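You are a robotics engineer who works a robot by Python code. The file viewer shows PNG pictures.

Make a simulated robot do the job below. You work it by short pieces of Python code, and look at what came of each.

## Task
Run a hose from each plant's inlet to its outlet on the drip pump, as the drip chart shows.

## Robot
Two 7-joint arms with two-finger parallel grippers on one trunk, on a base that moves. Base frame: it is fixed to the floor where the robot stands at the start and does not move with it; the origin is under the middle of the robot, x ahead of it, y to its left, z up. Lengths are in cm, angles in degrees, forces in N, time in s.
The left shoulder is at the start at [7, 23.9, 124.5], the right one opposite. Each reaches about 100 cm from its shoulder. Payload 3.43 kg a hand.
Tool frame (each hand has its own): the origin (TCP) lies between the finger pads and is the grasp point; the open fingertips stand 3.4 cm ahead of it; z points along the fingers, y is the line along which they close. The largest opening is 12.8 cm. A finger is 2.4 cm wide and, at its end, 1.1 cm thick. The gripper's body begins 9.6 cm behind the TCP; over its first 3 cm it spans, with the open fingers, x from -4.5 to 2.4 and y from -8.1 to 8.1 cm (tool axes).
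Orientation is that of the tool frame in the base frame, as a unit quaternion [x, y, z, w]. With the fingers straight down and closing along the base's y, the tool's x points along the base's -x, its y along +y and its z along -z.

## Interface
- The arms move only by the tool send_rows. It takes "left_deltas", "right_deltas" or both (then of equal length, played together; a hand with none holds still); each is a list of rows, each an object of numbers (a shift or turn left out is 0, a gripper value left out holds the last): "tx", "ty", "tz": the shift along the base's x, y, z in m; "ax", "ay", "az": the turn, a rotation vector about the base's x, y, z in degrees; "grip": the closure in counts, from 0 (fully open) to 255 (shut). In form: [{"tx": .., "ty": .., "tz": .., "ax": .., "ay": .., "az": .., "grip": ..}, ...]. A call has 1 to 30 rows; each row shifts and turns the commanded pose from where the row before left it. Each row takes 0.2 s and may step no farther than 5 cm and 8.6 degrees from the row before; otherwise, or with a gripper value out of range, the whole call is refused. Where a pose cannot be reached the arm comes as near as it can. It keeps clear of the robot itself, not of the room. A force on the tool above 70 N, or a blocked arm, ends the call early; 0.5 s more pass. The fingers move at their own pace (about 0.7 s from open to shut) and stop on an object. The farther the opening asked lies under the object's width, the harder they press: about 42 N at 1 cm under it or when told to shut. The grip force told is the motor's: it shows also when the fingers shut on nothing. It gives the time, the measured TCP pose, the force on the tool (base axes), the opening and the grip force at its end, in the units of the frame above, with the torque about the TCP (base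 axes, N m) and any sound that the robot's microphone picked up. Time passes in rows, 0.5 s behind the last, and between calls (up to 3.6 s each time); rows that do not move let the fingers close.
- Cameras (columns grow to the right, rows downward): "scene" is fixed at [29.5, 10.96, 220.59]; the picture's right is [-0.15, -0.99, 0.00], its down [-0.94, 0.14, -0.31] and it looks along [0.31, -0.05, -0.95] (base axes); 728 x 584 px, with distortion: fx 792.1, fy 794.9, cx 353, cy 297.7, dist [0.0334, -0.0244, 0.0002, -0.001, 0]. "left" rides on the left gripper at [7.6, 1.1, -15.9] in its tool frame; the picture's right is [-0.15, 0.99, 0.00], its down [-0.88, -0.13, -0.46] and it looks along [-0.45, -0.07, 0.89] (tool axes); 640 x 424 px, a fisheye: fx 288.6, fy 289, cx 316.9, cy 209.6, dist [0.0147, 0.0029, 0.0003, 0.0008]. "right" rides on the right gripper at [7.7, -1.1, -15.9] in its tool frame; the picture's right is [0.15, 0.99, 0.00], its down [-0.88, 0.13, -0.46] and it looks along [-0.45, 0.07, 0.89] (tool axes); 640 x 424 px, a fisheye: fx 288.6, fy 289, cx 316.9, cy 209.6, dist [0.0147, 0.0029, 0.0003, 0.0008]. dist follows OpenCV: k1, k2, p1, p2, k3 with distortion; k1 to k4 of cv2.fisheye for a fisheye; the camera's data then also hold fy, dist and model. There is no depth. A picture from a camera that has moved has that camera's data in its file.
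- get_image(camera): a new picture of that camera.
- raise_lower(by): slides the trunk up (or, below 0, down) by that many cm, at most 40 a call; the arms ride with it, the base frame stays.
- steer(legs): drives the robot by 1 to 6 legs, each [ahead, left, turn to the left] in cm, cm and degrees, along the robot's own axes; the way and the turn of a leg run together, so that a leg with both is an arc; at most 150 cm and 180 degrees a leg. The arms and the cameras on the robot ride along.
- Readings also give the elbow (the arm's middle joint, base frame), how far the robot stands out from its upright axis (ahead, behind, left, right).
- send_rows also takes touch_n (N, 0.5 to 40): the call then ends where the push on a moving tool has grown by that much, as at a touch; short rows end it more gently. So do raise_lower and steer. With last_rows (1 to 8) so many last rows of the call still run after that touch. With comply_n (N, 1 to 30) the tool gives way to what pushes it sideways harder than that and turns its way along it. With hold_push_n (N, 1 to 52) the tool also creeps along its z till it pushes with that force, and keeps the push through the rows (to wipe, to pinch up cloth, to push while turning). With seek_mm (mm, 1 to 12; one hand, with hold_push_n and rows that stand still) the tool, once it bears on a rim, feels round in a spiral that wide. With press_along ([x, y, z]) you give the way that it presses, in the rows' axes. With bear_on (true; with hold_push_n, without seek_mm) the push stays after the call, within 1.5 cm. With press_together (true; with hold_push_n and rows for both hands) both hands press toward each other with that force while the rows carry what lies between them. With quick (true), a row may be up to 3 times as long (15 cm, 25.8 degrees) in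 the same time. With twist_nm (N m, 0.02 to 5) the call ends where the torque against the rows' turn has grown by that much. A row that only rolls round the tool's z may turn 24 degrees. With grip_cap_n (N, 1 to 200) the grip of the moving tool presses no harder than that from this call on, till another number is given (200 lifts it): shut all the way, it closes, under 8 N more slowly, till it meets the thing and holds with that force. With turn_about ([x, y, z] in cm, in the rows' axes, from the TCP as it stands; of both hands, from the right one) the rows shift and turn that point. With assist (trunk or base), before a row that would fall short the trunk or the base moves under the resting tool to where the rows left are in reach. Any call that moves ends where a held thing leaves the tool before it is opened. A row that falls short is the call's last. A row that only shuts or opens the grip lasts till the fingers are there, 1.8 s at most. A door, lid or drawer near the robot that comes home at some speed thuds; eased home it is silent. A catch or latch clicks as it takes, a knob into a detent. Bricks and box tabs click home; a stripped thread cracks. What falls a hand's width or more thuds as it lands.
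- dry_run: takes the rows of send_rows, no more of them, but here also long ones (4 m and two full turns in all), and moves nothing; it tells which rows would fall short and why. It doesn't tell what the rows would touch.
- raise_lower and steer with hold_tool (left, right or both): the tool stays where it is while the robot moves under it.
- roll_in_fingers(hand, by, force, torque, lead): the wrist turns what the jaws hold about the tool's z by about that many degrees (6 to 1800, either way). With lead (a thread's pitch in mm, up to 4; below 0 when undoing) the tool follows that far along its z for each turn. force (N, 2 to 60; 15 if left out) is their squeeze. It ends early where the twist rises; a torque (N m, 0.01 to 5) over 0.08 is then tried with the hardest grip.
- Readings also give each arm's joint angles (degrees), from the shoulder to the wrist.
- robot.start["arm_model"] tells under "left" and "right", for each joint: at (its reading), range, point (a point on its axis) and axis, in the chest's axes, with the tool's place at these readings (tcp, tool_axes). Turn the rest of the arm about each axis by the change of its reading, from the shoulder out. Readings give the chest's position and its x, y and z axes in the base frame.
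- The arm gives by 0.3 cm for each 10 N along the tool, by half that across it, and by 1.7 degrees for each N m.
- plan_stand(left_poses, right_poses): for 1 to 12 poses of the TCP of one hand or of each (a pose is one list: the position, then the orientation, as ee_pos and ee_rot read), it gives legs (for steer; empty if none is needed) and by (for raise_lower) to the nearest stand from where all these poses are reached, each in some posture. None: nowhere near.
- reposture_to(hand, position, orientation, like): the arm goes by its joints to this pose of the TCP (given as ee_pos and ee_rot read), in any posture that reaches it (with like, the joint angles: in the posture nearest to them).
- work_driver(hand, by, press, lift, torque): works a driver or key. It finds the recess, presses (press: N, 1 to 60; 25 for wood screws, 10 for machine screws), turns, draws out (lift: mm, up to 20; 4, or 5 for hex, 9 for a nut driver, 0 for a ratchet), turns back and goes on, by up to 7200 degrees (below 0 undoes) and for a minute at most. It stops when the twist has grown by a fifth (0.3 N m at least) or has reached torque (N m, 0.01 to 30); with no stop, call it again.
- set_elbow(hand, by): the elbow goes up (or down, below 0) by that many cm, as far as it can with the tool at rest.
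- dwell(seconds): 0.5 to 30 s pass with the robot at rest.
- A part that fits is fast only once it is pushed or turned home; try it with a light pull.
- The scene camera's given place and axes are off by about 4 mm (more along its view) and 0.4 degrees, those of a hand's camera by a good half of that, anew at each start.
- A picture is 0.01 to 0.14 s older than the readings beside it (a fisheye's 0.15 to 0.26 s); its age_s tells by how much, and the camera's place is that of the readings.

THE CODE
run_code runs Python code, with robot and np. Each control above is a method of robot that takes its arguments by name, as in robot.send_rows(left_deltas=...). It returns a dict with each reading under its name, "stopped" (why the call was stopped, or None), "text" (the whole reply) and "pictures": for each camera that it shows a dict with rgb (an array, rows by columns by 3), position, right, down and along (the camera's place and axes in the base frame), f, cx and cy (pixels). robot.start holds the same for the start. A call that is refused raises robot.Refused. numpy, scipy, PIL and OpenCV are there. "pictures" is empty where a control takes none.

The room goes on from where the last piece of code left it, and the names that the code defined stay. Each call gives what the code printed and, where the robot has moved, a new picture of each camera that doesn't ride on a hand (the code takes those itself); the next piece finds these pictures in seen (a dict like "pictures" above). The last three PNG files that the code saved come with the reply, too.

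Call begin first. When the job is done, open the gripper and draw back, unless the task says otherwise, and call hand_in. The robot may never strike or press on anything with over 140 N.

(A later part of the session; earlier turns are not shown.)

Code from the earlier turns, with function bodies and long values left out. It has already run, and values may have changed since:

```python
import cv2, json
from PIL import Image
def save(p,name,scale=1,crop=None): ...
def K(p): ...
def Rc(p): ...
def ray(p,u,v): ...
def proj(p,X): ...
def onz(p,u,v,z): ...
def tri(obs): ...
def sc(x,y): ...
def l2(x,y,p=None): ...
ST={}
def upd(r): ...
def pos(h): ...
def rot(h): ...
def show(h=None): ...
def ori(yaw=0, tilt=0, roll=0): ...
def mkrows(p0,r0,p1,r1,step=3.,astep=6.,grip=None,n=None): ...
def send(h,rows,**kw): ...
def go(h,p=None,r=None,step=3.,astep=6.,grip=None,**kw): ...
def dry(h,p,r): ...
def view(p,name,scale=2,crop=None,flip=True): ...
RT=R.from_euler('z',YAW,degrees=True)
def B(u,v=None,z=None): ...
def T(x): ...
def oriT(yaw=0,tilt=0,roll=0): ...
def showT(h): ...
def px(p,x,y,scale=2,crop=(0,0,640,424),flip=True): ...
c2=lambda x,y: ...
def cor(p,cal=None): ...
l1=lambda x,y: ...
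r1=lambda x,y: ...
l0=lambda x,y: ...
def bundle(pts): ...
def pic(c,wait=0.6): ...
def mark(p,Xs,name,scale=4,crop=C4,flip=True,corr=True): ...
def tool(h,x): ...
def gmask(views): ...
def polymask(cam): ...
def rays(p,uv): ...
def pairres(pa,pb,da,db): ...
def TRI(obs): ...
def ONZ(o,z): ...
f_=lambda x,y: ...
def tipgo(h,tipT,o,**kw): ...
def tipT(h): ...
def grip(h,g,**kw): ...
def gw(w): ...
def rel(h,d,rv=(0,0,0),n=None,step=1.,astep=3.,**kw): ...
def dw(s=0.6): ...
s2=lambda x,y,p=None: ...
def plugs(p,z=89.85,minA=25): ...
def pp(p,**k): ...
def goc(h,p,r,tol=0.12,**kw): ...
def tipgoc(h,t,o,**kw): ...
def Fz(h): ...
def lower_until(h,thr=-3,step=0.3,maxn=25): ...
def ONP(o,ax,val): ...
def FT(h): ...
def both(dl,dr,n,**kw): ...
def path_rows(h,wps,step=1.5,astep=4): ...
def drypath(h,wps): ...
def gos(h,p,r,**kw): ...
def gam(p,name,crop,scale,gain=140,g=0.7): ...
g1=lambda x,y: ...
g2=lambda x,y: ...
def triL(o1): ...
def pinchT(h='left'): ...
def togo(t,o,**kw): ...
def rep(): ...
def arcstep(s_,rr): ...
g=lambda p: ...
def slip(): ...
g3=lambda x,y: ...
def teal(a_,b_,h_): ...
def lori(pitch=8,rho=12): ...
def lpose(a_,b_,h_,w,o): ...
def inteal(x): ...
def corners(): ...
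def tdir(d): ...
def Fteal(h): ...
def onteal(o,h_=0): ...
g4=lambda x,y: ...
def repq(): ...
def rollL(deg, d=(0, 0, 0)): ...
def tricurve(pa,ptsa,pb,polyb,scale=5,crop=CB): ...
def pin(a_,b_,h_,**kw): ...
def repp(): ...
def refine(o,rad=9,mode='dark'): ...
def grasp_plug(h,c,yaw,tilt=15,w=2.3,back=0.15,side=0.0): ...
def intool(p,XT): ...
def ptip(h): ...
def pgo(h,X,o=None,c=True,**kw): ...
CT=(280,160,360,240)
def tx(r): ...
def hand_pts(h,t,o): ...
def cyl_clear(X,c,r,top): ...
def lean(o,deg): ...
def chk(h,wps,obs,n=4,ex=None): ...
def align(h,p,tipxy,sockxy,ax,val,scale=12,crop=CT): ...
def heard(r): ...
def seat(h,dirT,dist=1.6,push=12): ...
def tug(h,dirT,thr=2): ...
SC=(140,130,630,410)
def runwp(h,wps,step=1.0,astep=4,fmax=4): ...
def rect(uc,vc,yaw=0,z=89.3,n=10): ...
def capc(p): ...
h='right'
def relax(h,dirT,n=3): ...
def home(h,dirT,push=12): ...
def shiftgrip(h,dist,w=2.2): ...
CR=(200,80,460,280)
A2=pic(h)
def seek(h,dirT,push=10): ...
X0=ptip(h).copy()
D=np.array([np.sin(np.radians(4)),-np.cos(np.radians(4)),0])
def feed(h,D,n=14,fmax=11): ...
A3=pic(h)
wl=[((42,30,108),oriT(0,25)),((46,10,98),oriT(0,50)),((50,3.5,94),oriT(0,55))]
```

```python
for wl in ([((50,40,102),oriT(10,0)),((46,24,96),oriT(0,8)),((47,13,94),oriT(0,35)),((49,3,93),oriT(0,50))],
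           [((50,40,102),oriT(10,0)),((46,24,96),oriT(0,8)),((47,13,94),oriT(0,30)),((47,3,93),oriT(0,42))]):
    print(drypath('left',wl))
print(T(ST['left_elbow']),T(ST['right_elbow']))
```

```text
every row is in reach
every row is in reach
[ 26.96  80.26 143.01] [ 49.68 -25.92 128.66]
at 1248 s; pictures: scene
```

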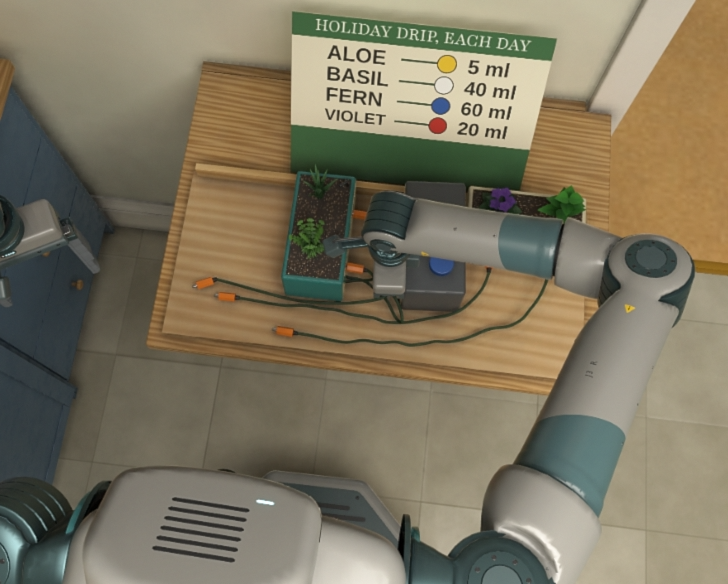

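```python
wl=[((50,40,102),oriT(10,0)),((46,24,96),oriT(0,8)),((47,13,94),oriT(0,35)),((49,1.8,93),oriT(0,50))]
send('left',path_rows('left',wl,1.5,4)); dw(0.5); showT('left'); showT('right')
L1p=pic('left'); view(L1p,'l.png',2); gam(L1p,'l0.png',(240,160,400,280),8,gain=170,g=0.8)
```

```text
left T [46.22  1.71 95.29] z [ 0.77 -0.   -0.64] x [-0.64  0.   -0.77] F [ 0.27 -0.24 -0.6 ] Tq [0.02 0.06 0.  ] w 11.43 gf 0.2 
   q [72.4, -18.9, -127.4, 109.3, -149.9, 107.3, -39.3] elbT [ 48.9   23.7  124.73] 
right T [58.59  4.85 96.22] z [ 0.   -0.03 -1.  ] x [-0.07  1.   -0.03] F [1.01 5.14 2.  ] Tq [ 0.16 -0.01 -0.04] w 1.33 gf 42.6 
   q [76.4, 29.4, -101.2, 106.4, -107.4, 78.2, -13.6] elbT [ 49.2  -25.97 128.94]
at 1259 s; pictures: scene, l.png, l0.png
```

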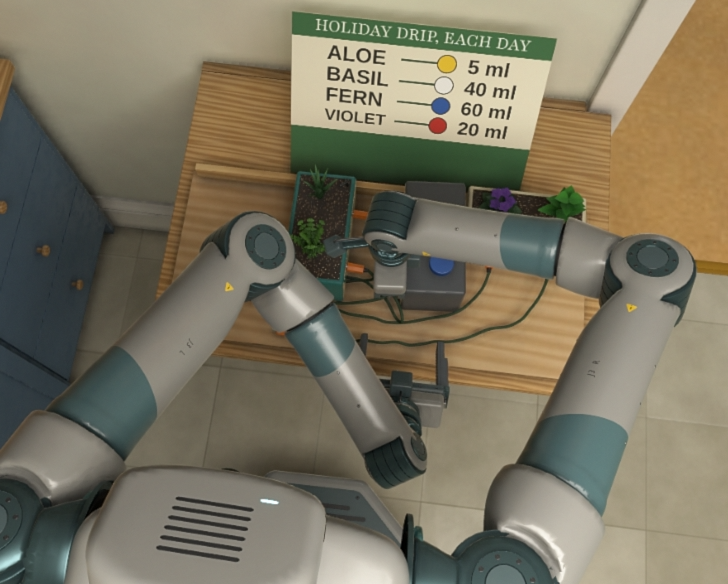

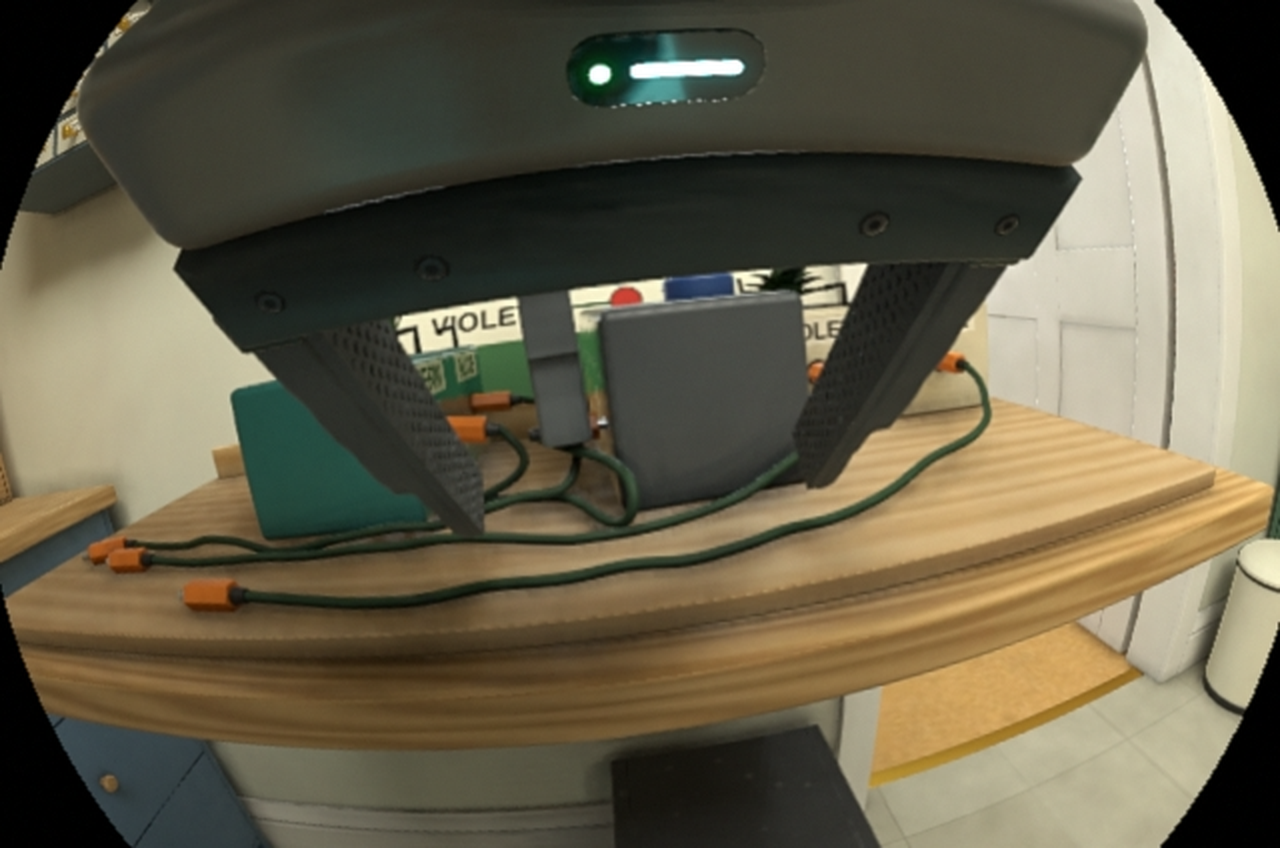

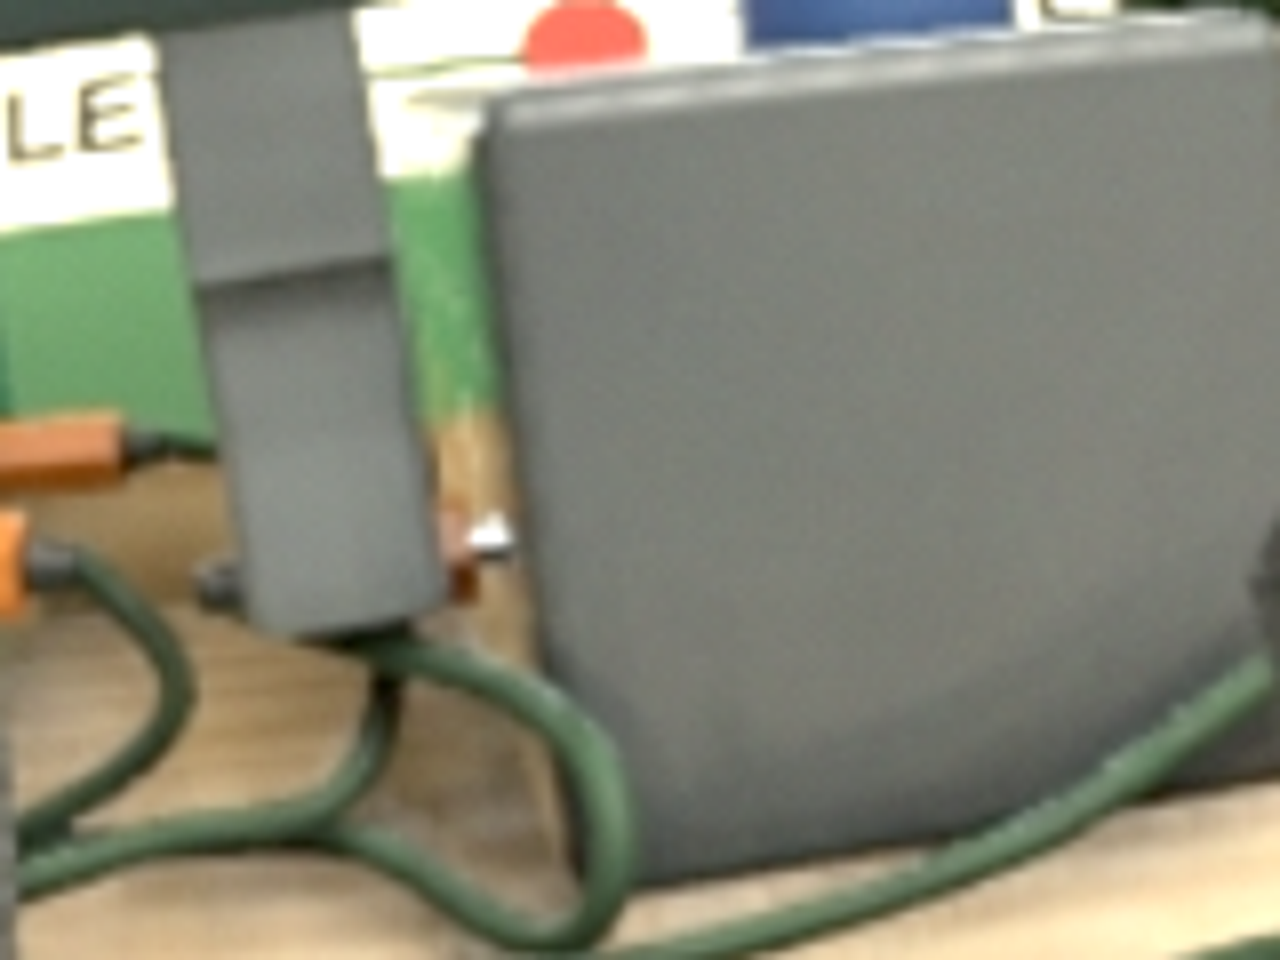

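```python
grip('left',gw(0.2))
wl=[((49,-6,95),oriT(10,50)),((52,-13,95.5),oriT(25,50)),((58.6,-10.3,95.5),oriT(25,50))]
t=drypath('left',wl+[((58.6,-8,95.5),oriT(25,50))]); print(t)
if 'short' not in t:
    send('left',path_rows('left',wl[:2],1.2,4)); dw(0.5); showT('left')
    tipgo('left',*wl[2],step=0.5,touch_n=4); dw(0.5); showT('left')
    rel('left',(0,2.2,0),step=0.15,touch_n=2); dw(0.5); showT('left'); showT('right')
L1p=pic('left'); view(L1p,'l.png',2)
```

```text
left hand would fall short: row 1, 2, 3, 4 (row 1: the arm would meet the robot's body; short by 2.0 cm and 2.0 degrees; no clear posture reaches the last pose from here; it does with the base -7.1 cm ahead and -7.1 to the left; it does with the tool turned by [-9.0, -2.0, -12.0] degrees about the base axes; with assist the robot looks for a place from which the rows are in reach)
at 1260 s; pictures: scene, l.png
```

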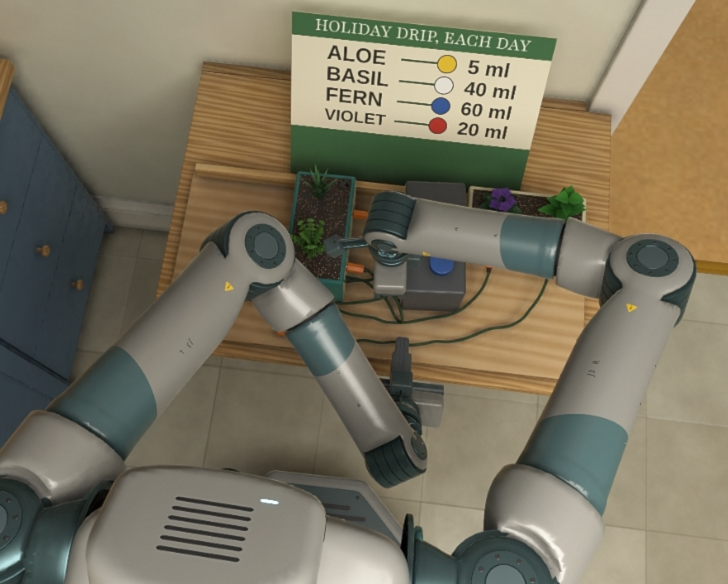

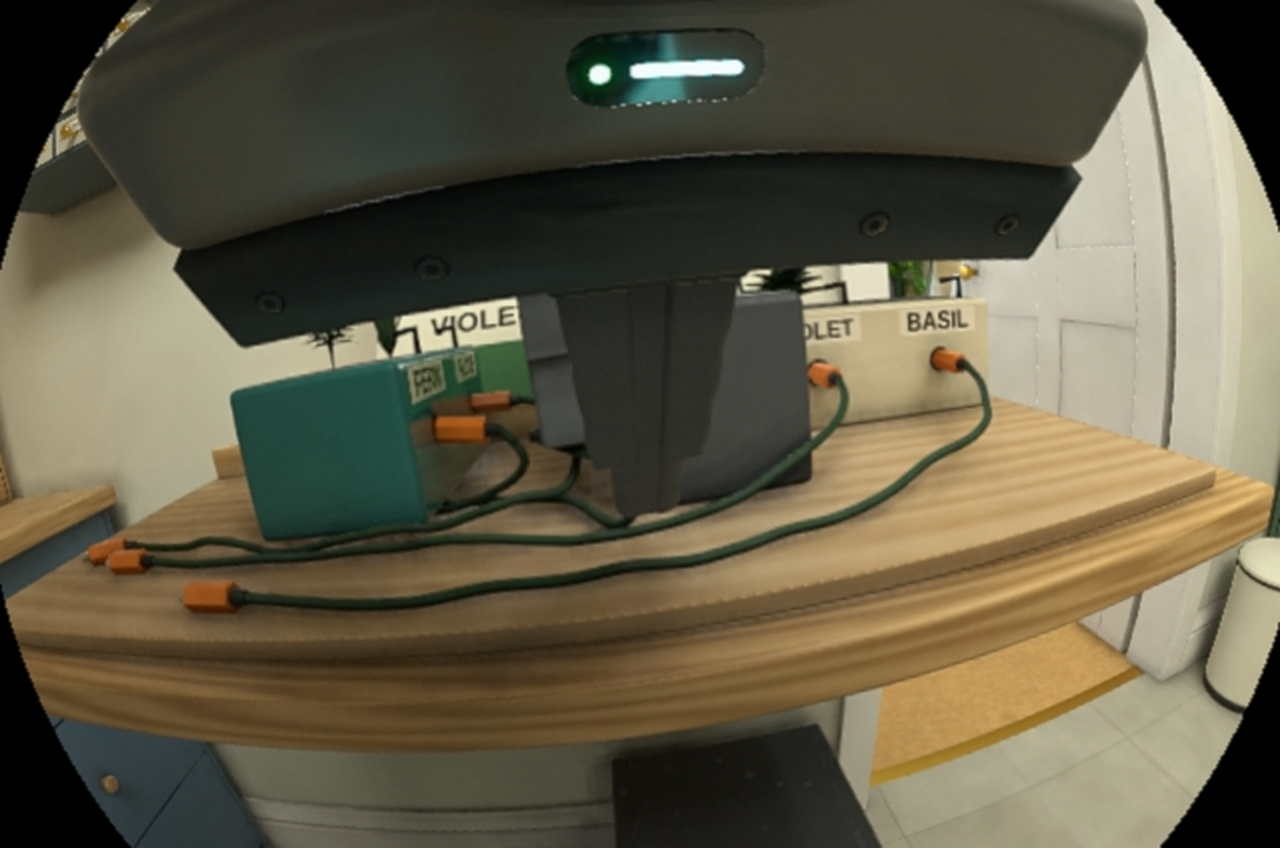

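```python
for yw,tl in [(5,60),(0,65),(0,50),(-5,55),(10,70),(0,40)]:
    wl=[((53,-2,95),oriT(0,tl)),((53.5,-9.8,95.5),oriT(yw,tl)),((58.6,-9.8,95.5),oriT(yw,tl)),((58.6,-8,95.5),oriT(yw,tl))]
    print(yw,tl,drypath('left',wl)[:200])
```

```text
5 60 left hand would fall short: row 2, 3, 4 (row 2: the arm would meet the robot's body; short by 4.6 cm and 2.0 degrees; the last pose is in reach with the trunk moved by -5.0 cm; with assist the robot l
0 65 left hand would fall short: row 2, 3, 4 (row 2: joint 2, 5 at its end (1 is at the shoulder); short by 5.6 cm and 0.0 degrees; the last pose is in reach with the trunk moved by -5.0 cm; with assist th
0 50 left hand would fall short: row 2 (row 2: the arm would meet the robot's body; short by 0.4 cm and 0.0 degrees; another posture of the arm reaches the last pose; with assist the robot looks for a plac
-5 55 every row is in reach
10 70 left hand would fall short: row 1, 2, 3, 4 (row 1: joint 2, 5, 6 at its end (1 is at the shoulder); short by 0.5 cm and 2.0 degrees; no clear posture reaches the last pose from here; it does with the 
0 40 every row is in reach
at 1260 s; pictures: scene
```

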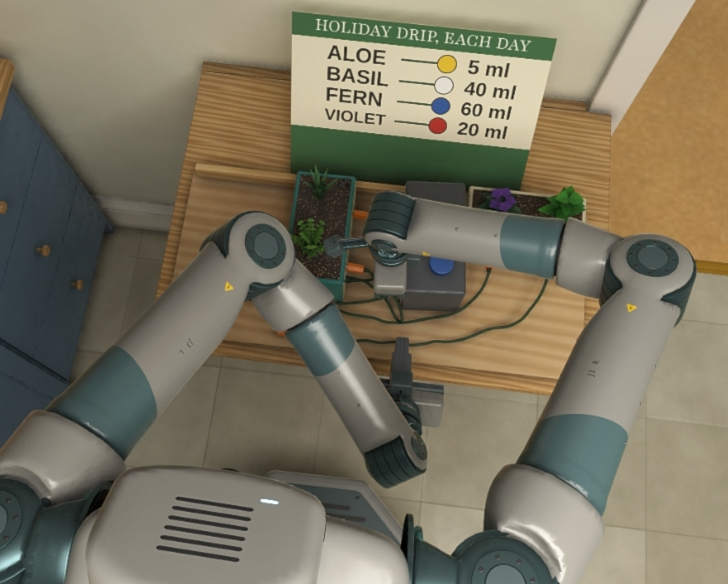

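```python
o=oriT(-5,55)
wl=[((53,-2,95),oriT(0,55)),((53.5,-10,95.5),o),((58.9,-10,95.5),o)]
send('left',path_rows('left',wl[:2],1.0,4)); dw(0.5); showT('left')
if not ST['stopped']:
    tipgo('left',*wl[2],step=0.5,touch_n=4); dw(0.5); showT('left')
    rel('left',(0,2.2,0),step=0.15,touch_n=2); dw(0.5); showT('left'); showT('right')
L1p=pic('left'); view(L1p,'l.png',2)
s=pic('scene'); save(s,'s.png',3,SC)
```

```text
left T [50.73 -9.75 97.42] z [ 0.82 -0.07 -0.57] x [-0.57  0.04 -0.82] F [-0.19 -0.05 -0.3 ] Tq [-0.04 -0.02 -0.02] w 0.0 gf 33.1 
   q [66.1, -23.7, -117.9, 90.7, -160.8, 102.4, -59.8] elbT [ 45.73  20.38 121.62] 
left T [56.09 -9.86 97.39] z [ 0.82 -0.07 -0.57] x [-0.57  0.05 -0.82] F [-0.3   0.75 -0.5 ] Tq [-0.01  0.03 -0.03] w 0.0 gf 32.0 
   q [68.6, -21.6, -116.4, 86.2, -160.3, 95.2, -63.2] elbT [ 47.2   21.72 122.87] 
stopped: stopped in row 11 (left hand): the force on the tool changed by as much as was asked; the commanded pose now lies on the row's line, as far along as the tool got
left T [56.09 -8.74 97.44] z [ 0.82 -0.07 -0.57] x [-0.57  0.05 -0.82] F [-0.3   0.33 -0.8 ] Tq [ 0.02 -0.    0.01] w 0.0 gf 33.1 
   q [69.0, -20.2, -116.8, 88.6, -160.4, 96.0, -62.3] elbT [ 48.1   22.73 123.02] 
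right T [58.6   4.83 96.22] z [ 0.   -0.03 -1.  ] x [-0.07  1.   -0.03] F [ 0.62  1.93 -0.6 ] Tq [ 0.02  0.01 -0.02] w 1.33 gf 42.3 
   q [76.6, 29.4, -101.0, 106.6, -107.2, 78.4, -13.5] elbT [ 49.62 -26.07 128.82]
at 1272 s; pictures: scene, l.png, s.png
```

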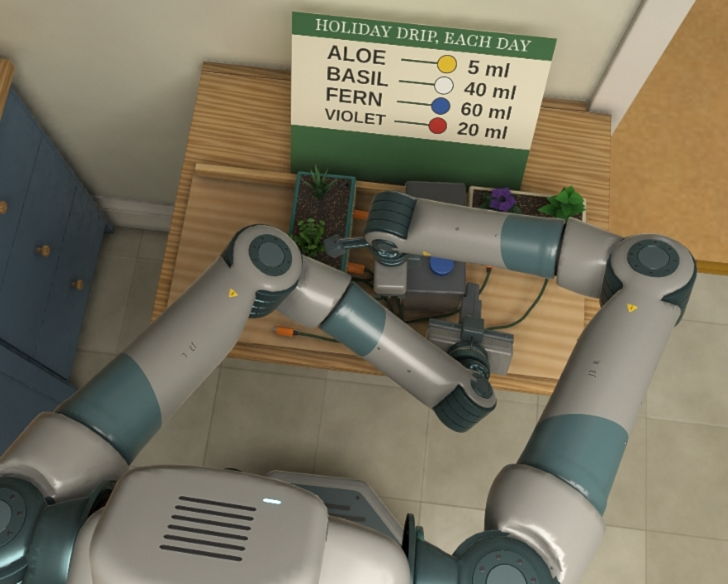

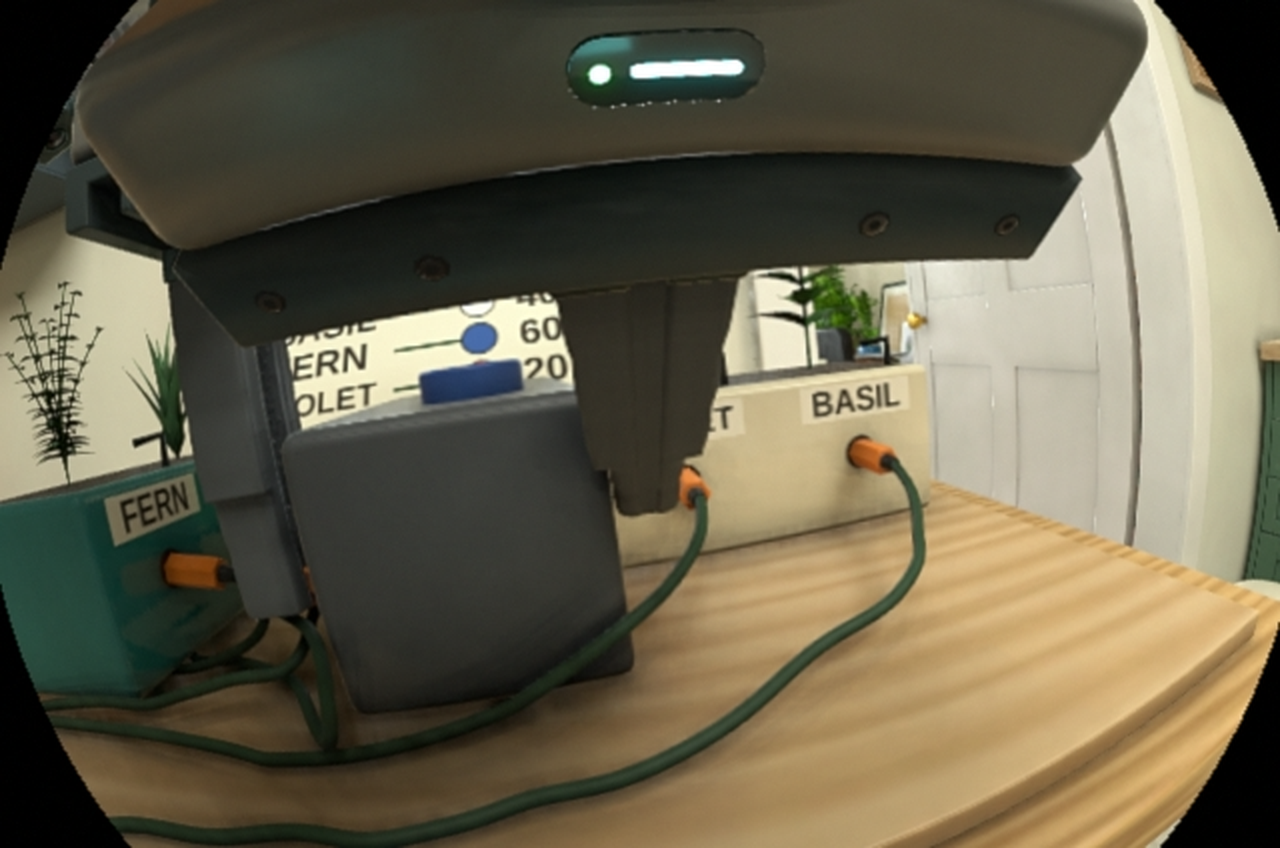

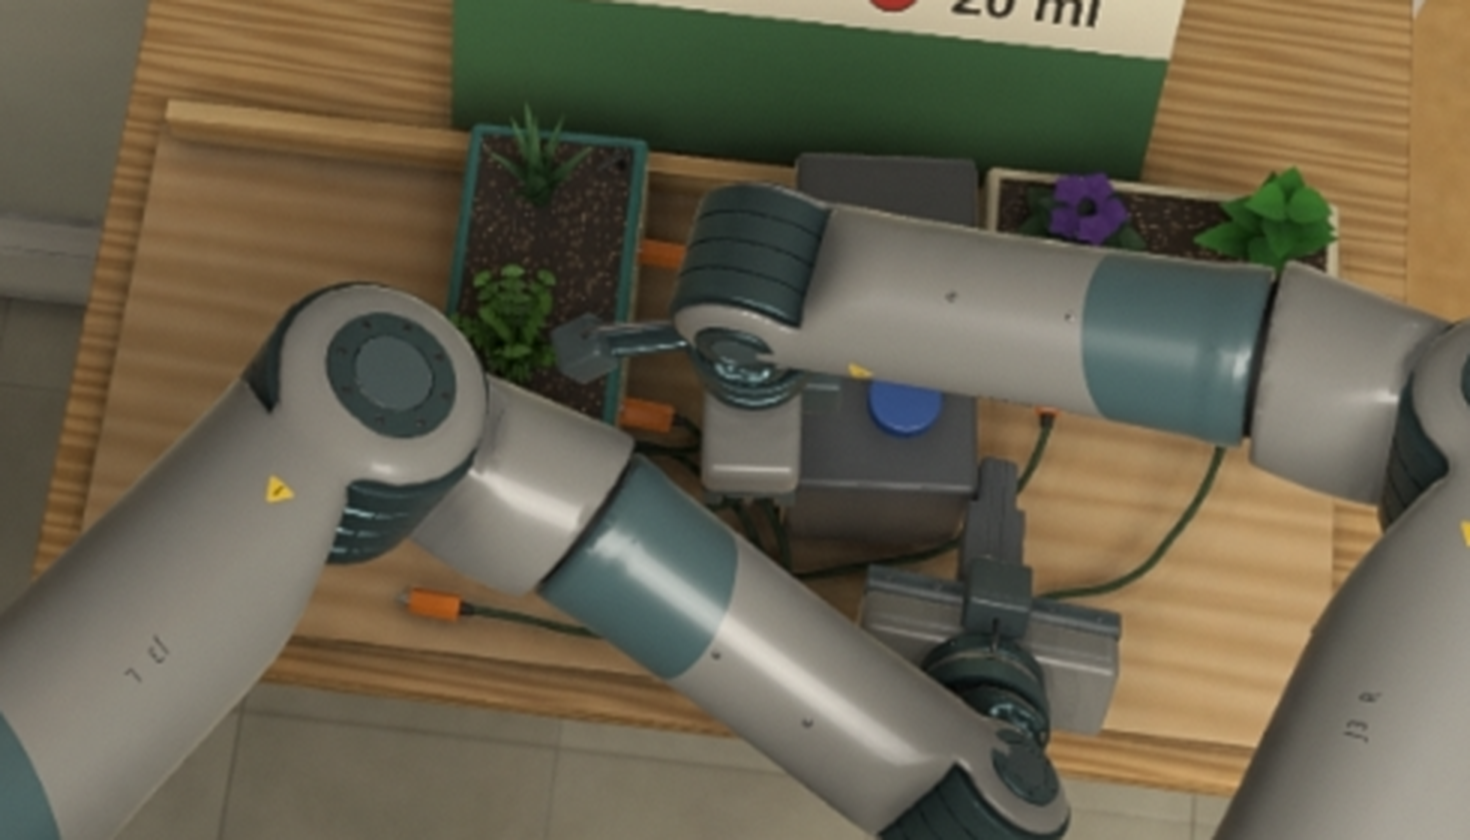

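```python
rel('left',(0,0.2,0),n=2); dw(0.5); print(FT('left'),FT('right'))
def feed(h,D,n=14,fmax=11):
    oth='left' if h=='right' else 'right'
    for i in range(n):
        f=FT(h); fl=f-D*(f@D); corr=np.clip(fl*0.015,-0.06,0.06) if np.linalg.norm(fl)>1.8 else np.zeros(3)
        r=rel(h,0.1*D+corr,n=1); hh=heard(r); r=dw(0.5); hh+=heard(r); print(ptip(h),FT(h),RT.inv().apply(ST[h+'_ft_torque']),'other',FT(oth),hh)
        if hh or -FT(h)@D>fmax: return hh
feed(h,D,20,20)
A3=pic(h); gam(A3,'r.png',CT,12,gain=90)
```

```text
[-0.64 -5.35  2.7 ] [ 0.66  1.01 -0.1 ]
[58.86  2.3  93.25] [0.64 3.79 0.3 ] [ 0.07 -0.   -0.03] other [ 0.09 -5.36  1.8 ] []
[58.86  2.3  93.26] [-0.21  5.43 -0.3 ] [ 0.15  0.03 -0.02] other [ 0.06 -5.26  2.8 ] []
[58.85  2.29 93.27] [ 0.96  7.61 -0.5 ] [ 0.27  0.01 -0.05] other [-0.43 -6.12  1.8 ] []
[58.85  2.29 93.27] [ 0.71  6.61 -1.  ] [0.25 0.02 0.  ] other [-0.32 -5.78  3.2 ] []
[58.86  2.28 93.26] [-0.03 10.55 -0.7 ] [ 0.36  0.   -0.02] other [-1.04 -6.18  2.3 ] []
[58.85  2.09 93.4 ] [ 2.5   8.44 -2.  ] [ 0.35 -0.06  0.02] other [-0.22 -5.75  1.9 ] ['heard: snap']
at 1279 s; pictures: scene, r.png
```

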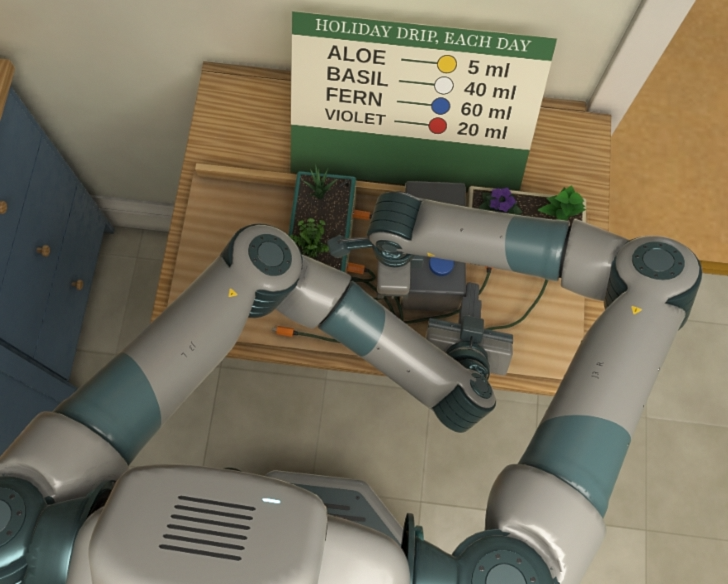

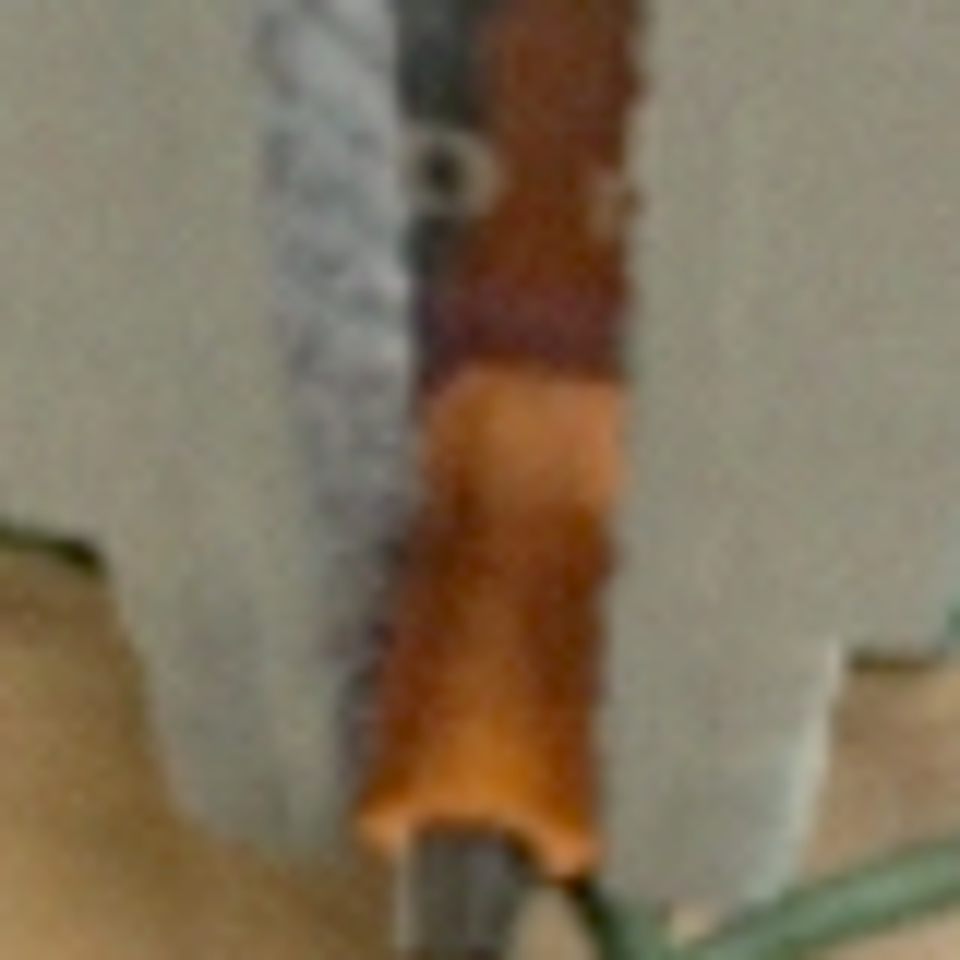

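```python
feed(h,D,10,16.5)
A4=pic(h); gam(A4,'r.png',CT,12,gain=90)
def unload(h,D):
    for i in range(4):
        dw(0.5); f=-FT(h)@D
        if f<2.5: break
        rel(h,-D*min(0.4,f*0.035),n=2)
    print('unloaded',FT(h))
unload(h,D); relax(h,D); tug(h,D)
print(FT('left'))
```

```text
[58.86  2.01 93.34] [0.35 7.96 1.  ] [ 0.25 -0.01 -0.02] other [ 0.34 -5.5   1.5 ] []
[58.88  1.96 93.34] [ 0.79  9.42 -0.9 ] [ 0.35 -0.05 -0.02] other [-1.03 -6.59  1.8 ] []
[58.97  1.87 93.42] [-0.62 10.81 -1.8 ] [ 0.4  -0.04 -0.02] other [-1.09 -5.57  1.8 ] []
[58.97  1.86 93.42] [ 0.52 13.5  -1.8 ] [ 0.45 -0.01 -0.02] other [ 0.31 -6.96  1.3 ] []
[58.97  1.87 93.42] [-0.54 14.76  0.3 ] [ 0.52  0.   -0.03] other [ 0.   -7.35  1.6 ] []
[58.97  1.87 93.42] [-0.33 16.68 -0.4 ] [ 0.54 -0.   -0.04] other [-0.61 -7.    1.2 ] []
unloaded [-2.58  1.9   3.8 ]
relaxed [1.39 0.99 0.1 ]
  tug moved 0.25 pull 3.2 []
[ 1.15 -1.97 -0.1 ]
at 1292 s; pictures: scene, r.png
```

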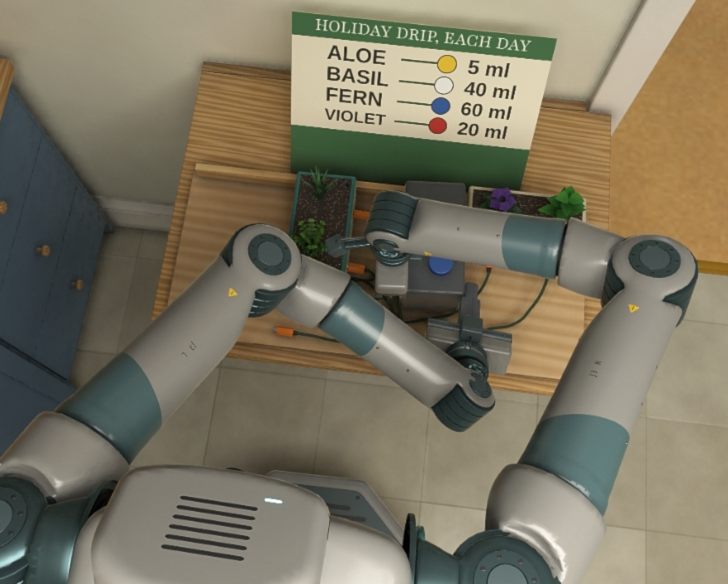

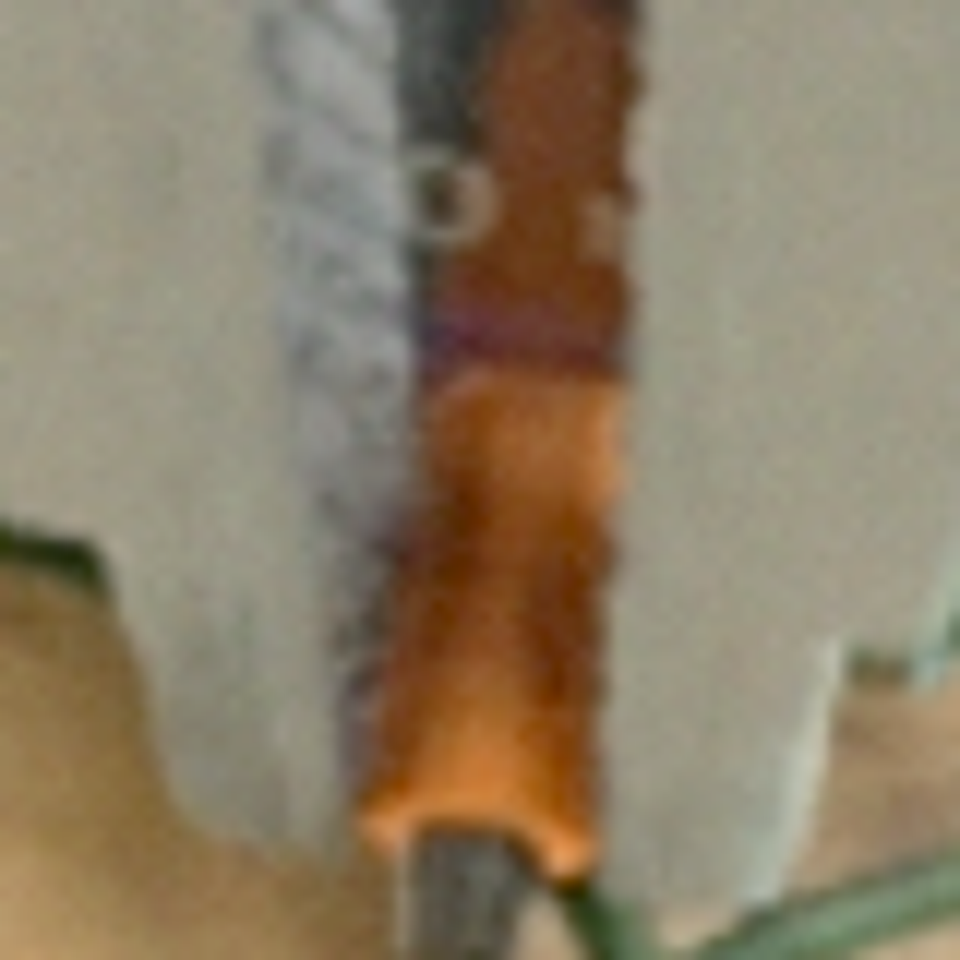

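```python
A5=pic(h)
def gg(p,crop=(290,185,345,245),sc=10,gain=90,g=0.7):
    im=p['rgb'][crop[1]:crop[3],crop[0]:crop[2]][::-1,::-1].astype(float); im=np.clip(255*(im/gain)**g,0,255).astype(np.uint8)
    return cv2.resize(im,None,fx=sc,fy=sc,interpolation=cv2.INTER_CUBIC)
Image.fromarray(np.hstack([gg(A4),gg(A5)])).save('r.png')
for q_ in (A4,A5):
    print(ptip(h))
Image.fromarray(np.vstack([gg(x,(360,190,460,250),10) for x in (A4,A5)])).save('r0.png')
```

```text
[58.91  2.11 93.34]
[58.91  2.11 93.34]
at 1293 s; pictures: scene, r.png, r0.png
```

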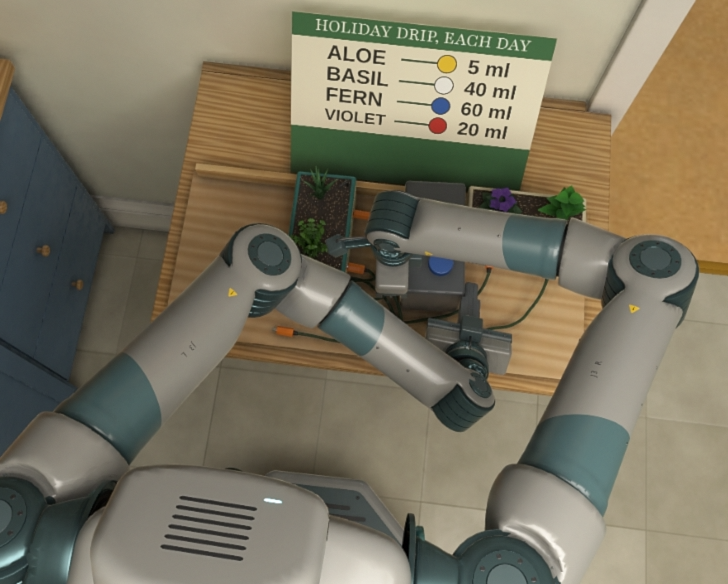

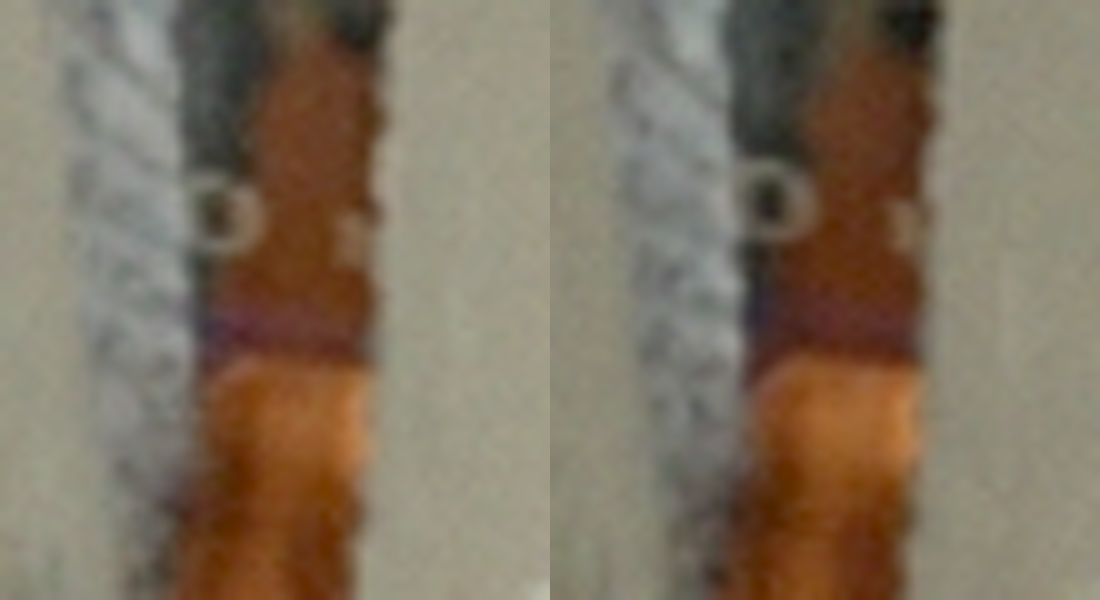

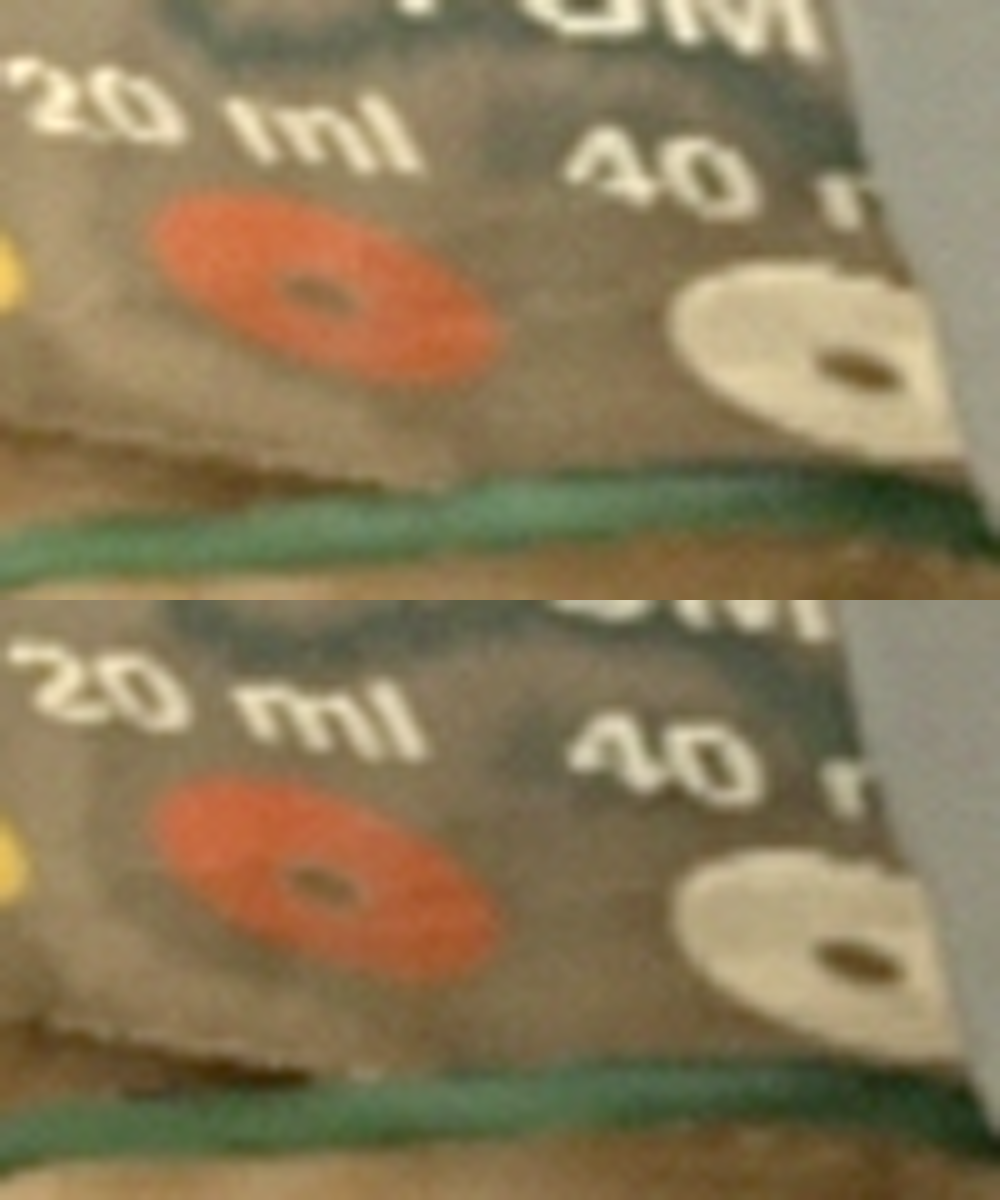

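```python
rel('left',(0,-1.2,0),step=0.4); tipgo('left',(53.5,-10,95.5),oriT(-5,55),step=0.8); dw(0.5)
print(FT(h)); grip(h,gw(1.7)); grip(h,gw(2.2)); dw(0.5); print(FT(h)); rel(h,(0,0.2,2.5),step=0.4); rel(h,(0,0,4.5),step=1); dw(0.5)
wl=[((52,-2,95),oriT(0,55)),((47,13,94),oriT(0,35)),((46,24,96),oriT(0,8)),((52,38,100),oriT(45,0))]
t=drypath('left',wl); print(t)
if 'short' not in t: send('left',path_rows('left',wl,1.5,4))
tipgo(h,(64,3,101),oriT(-90,0),step=1,grip=gw(6)); dw(0.5)
p=pic(h); view(p,'r.png',2); view(p,'r0.png',6,(250,60,450,240))
s=pic('scene'); save(s,'s.png',3,SC)
```

```text
[-0.56  0.16 -2.3 ]
[0.74 0.72 0.2 ]
every row is in reach
at 1316 s; pictures: scene, r.png, r0.png, s.png
```

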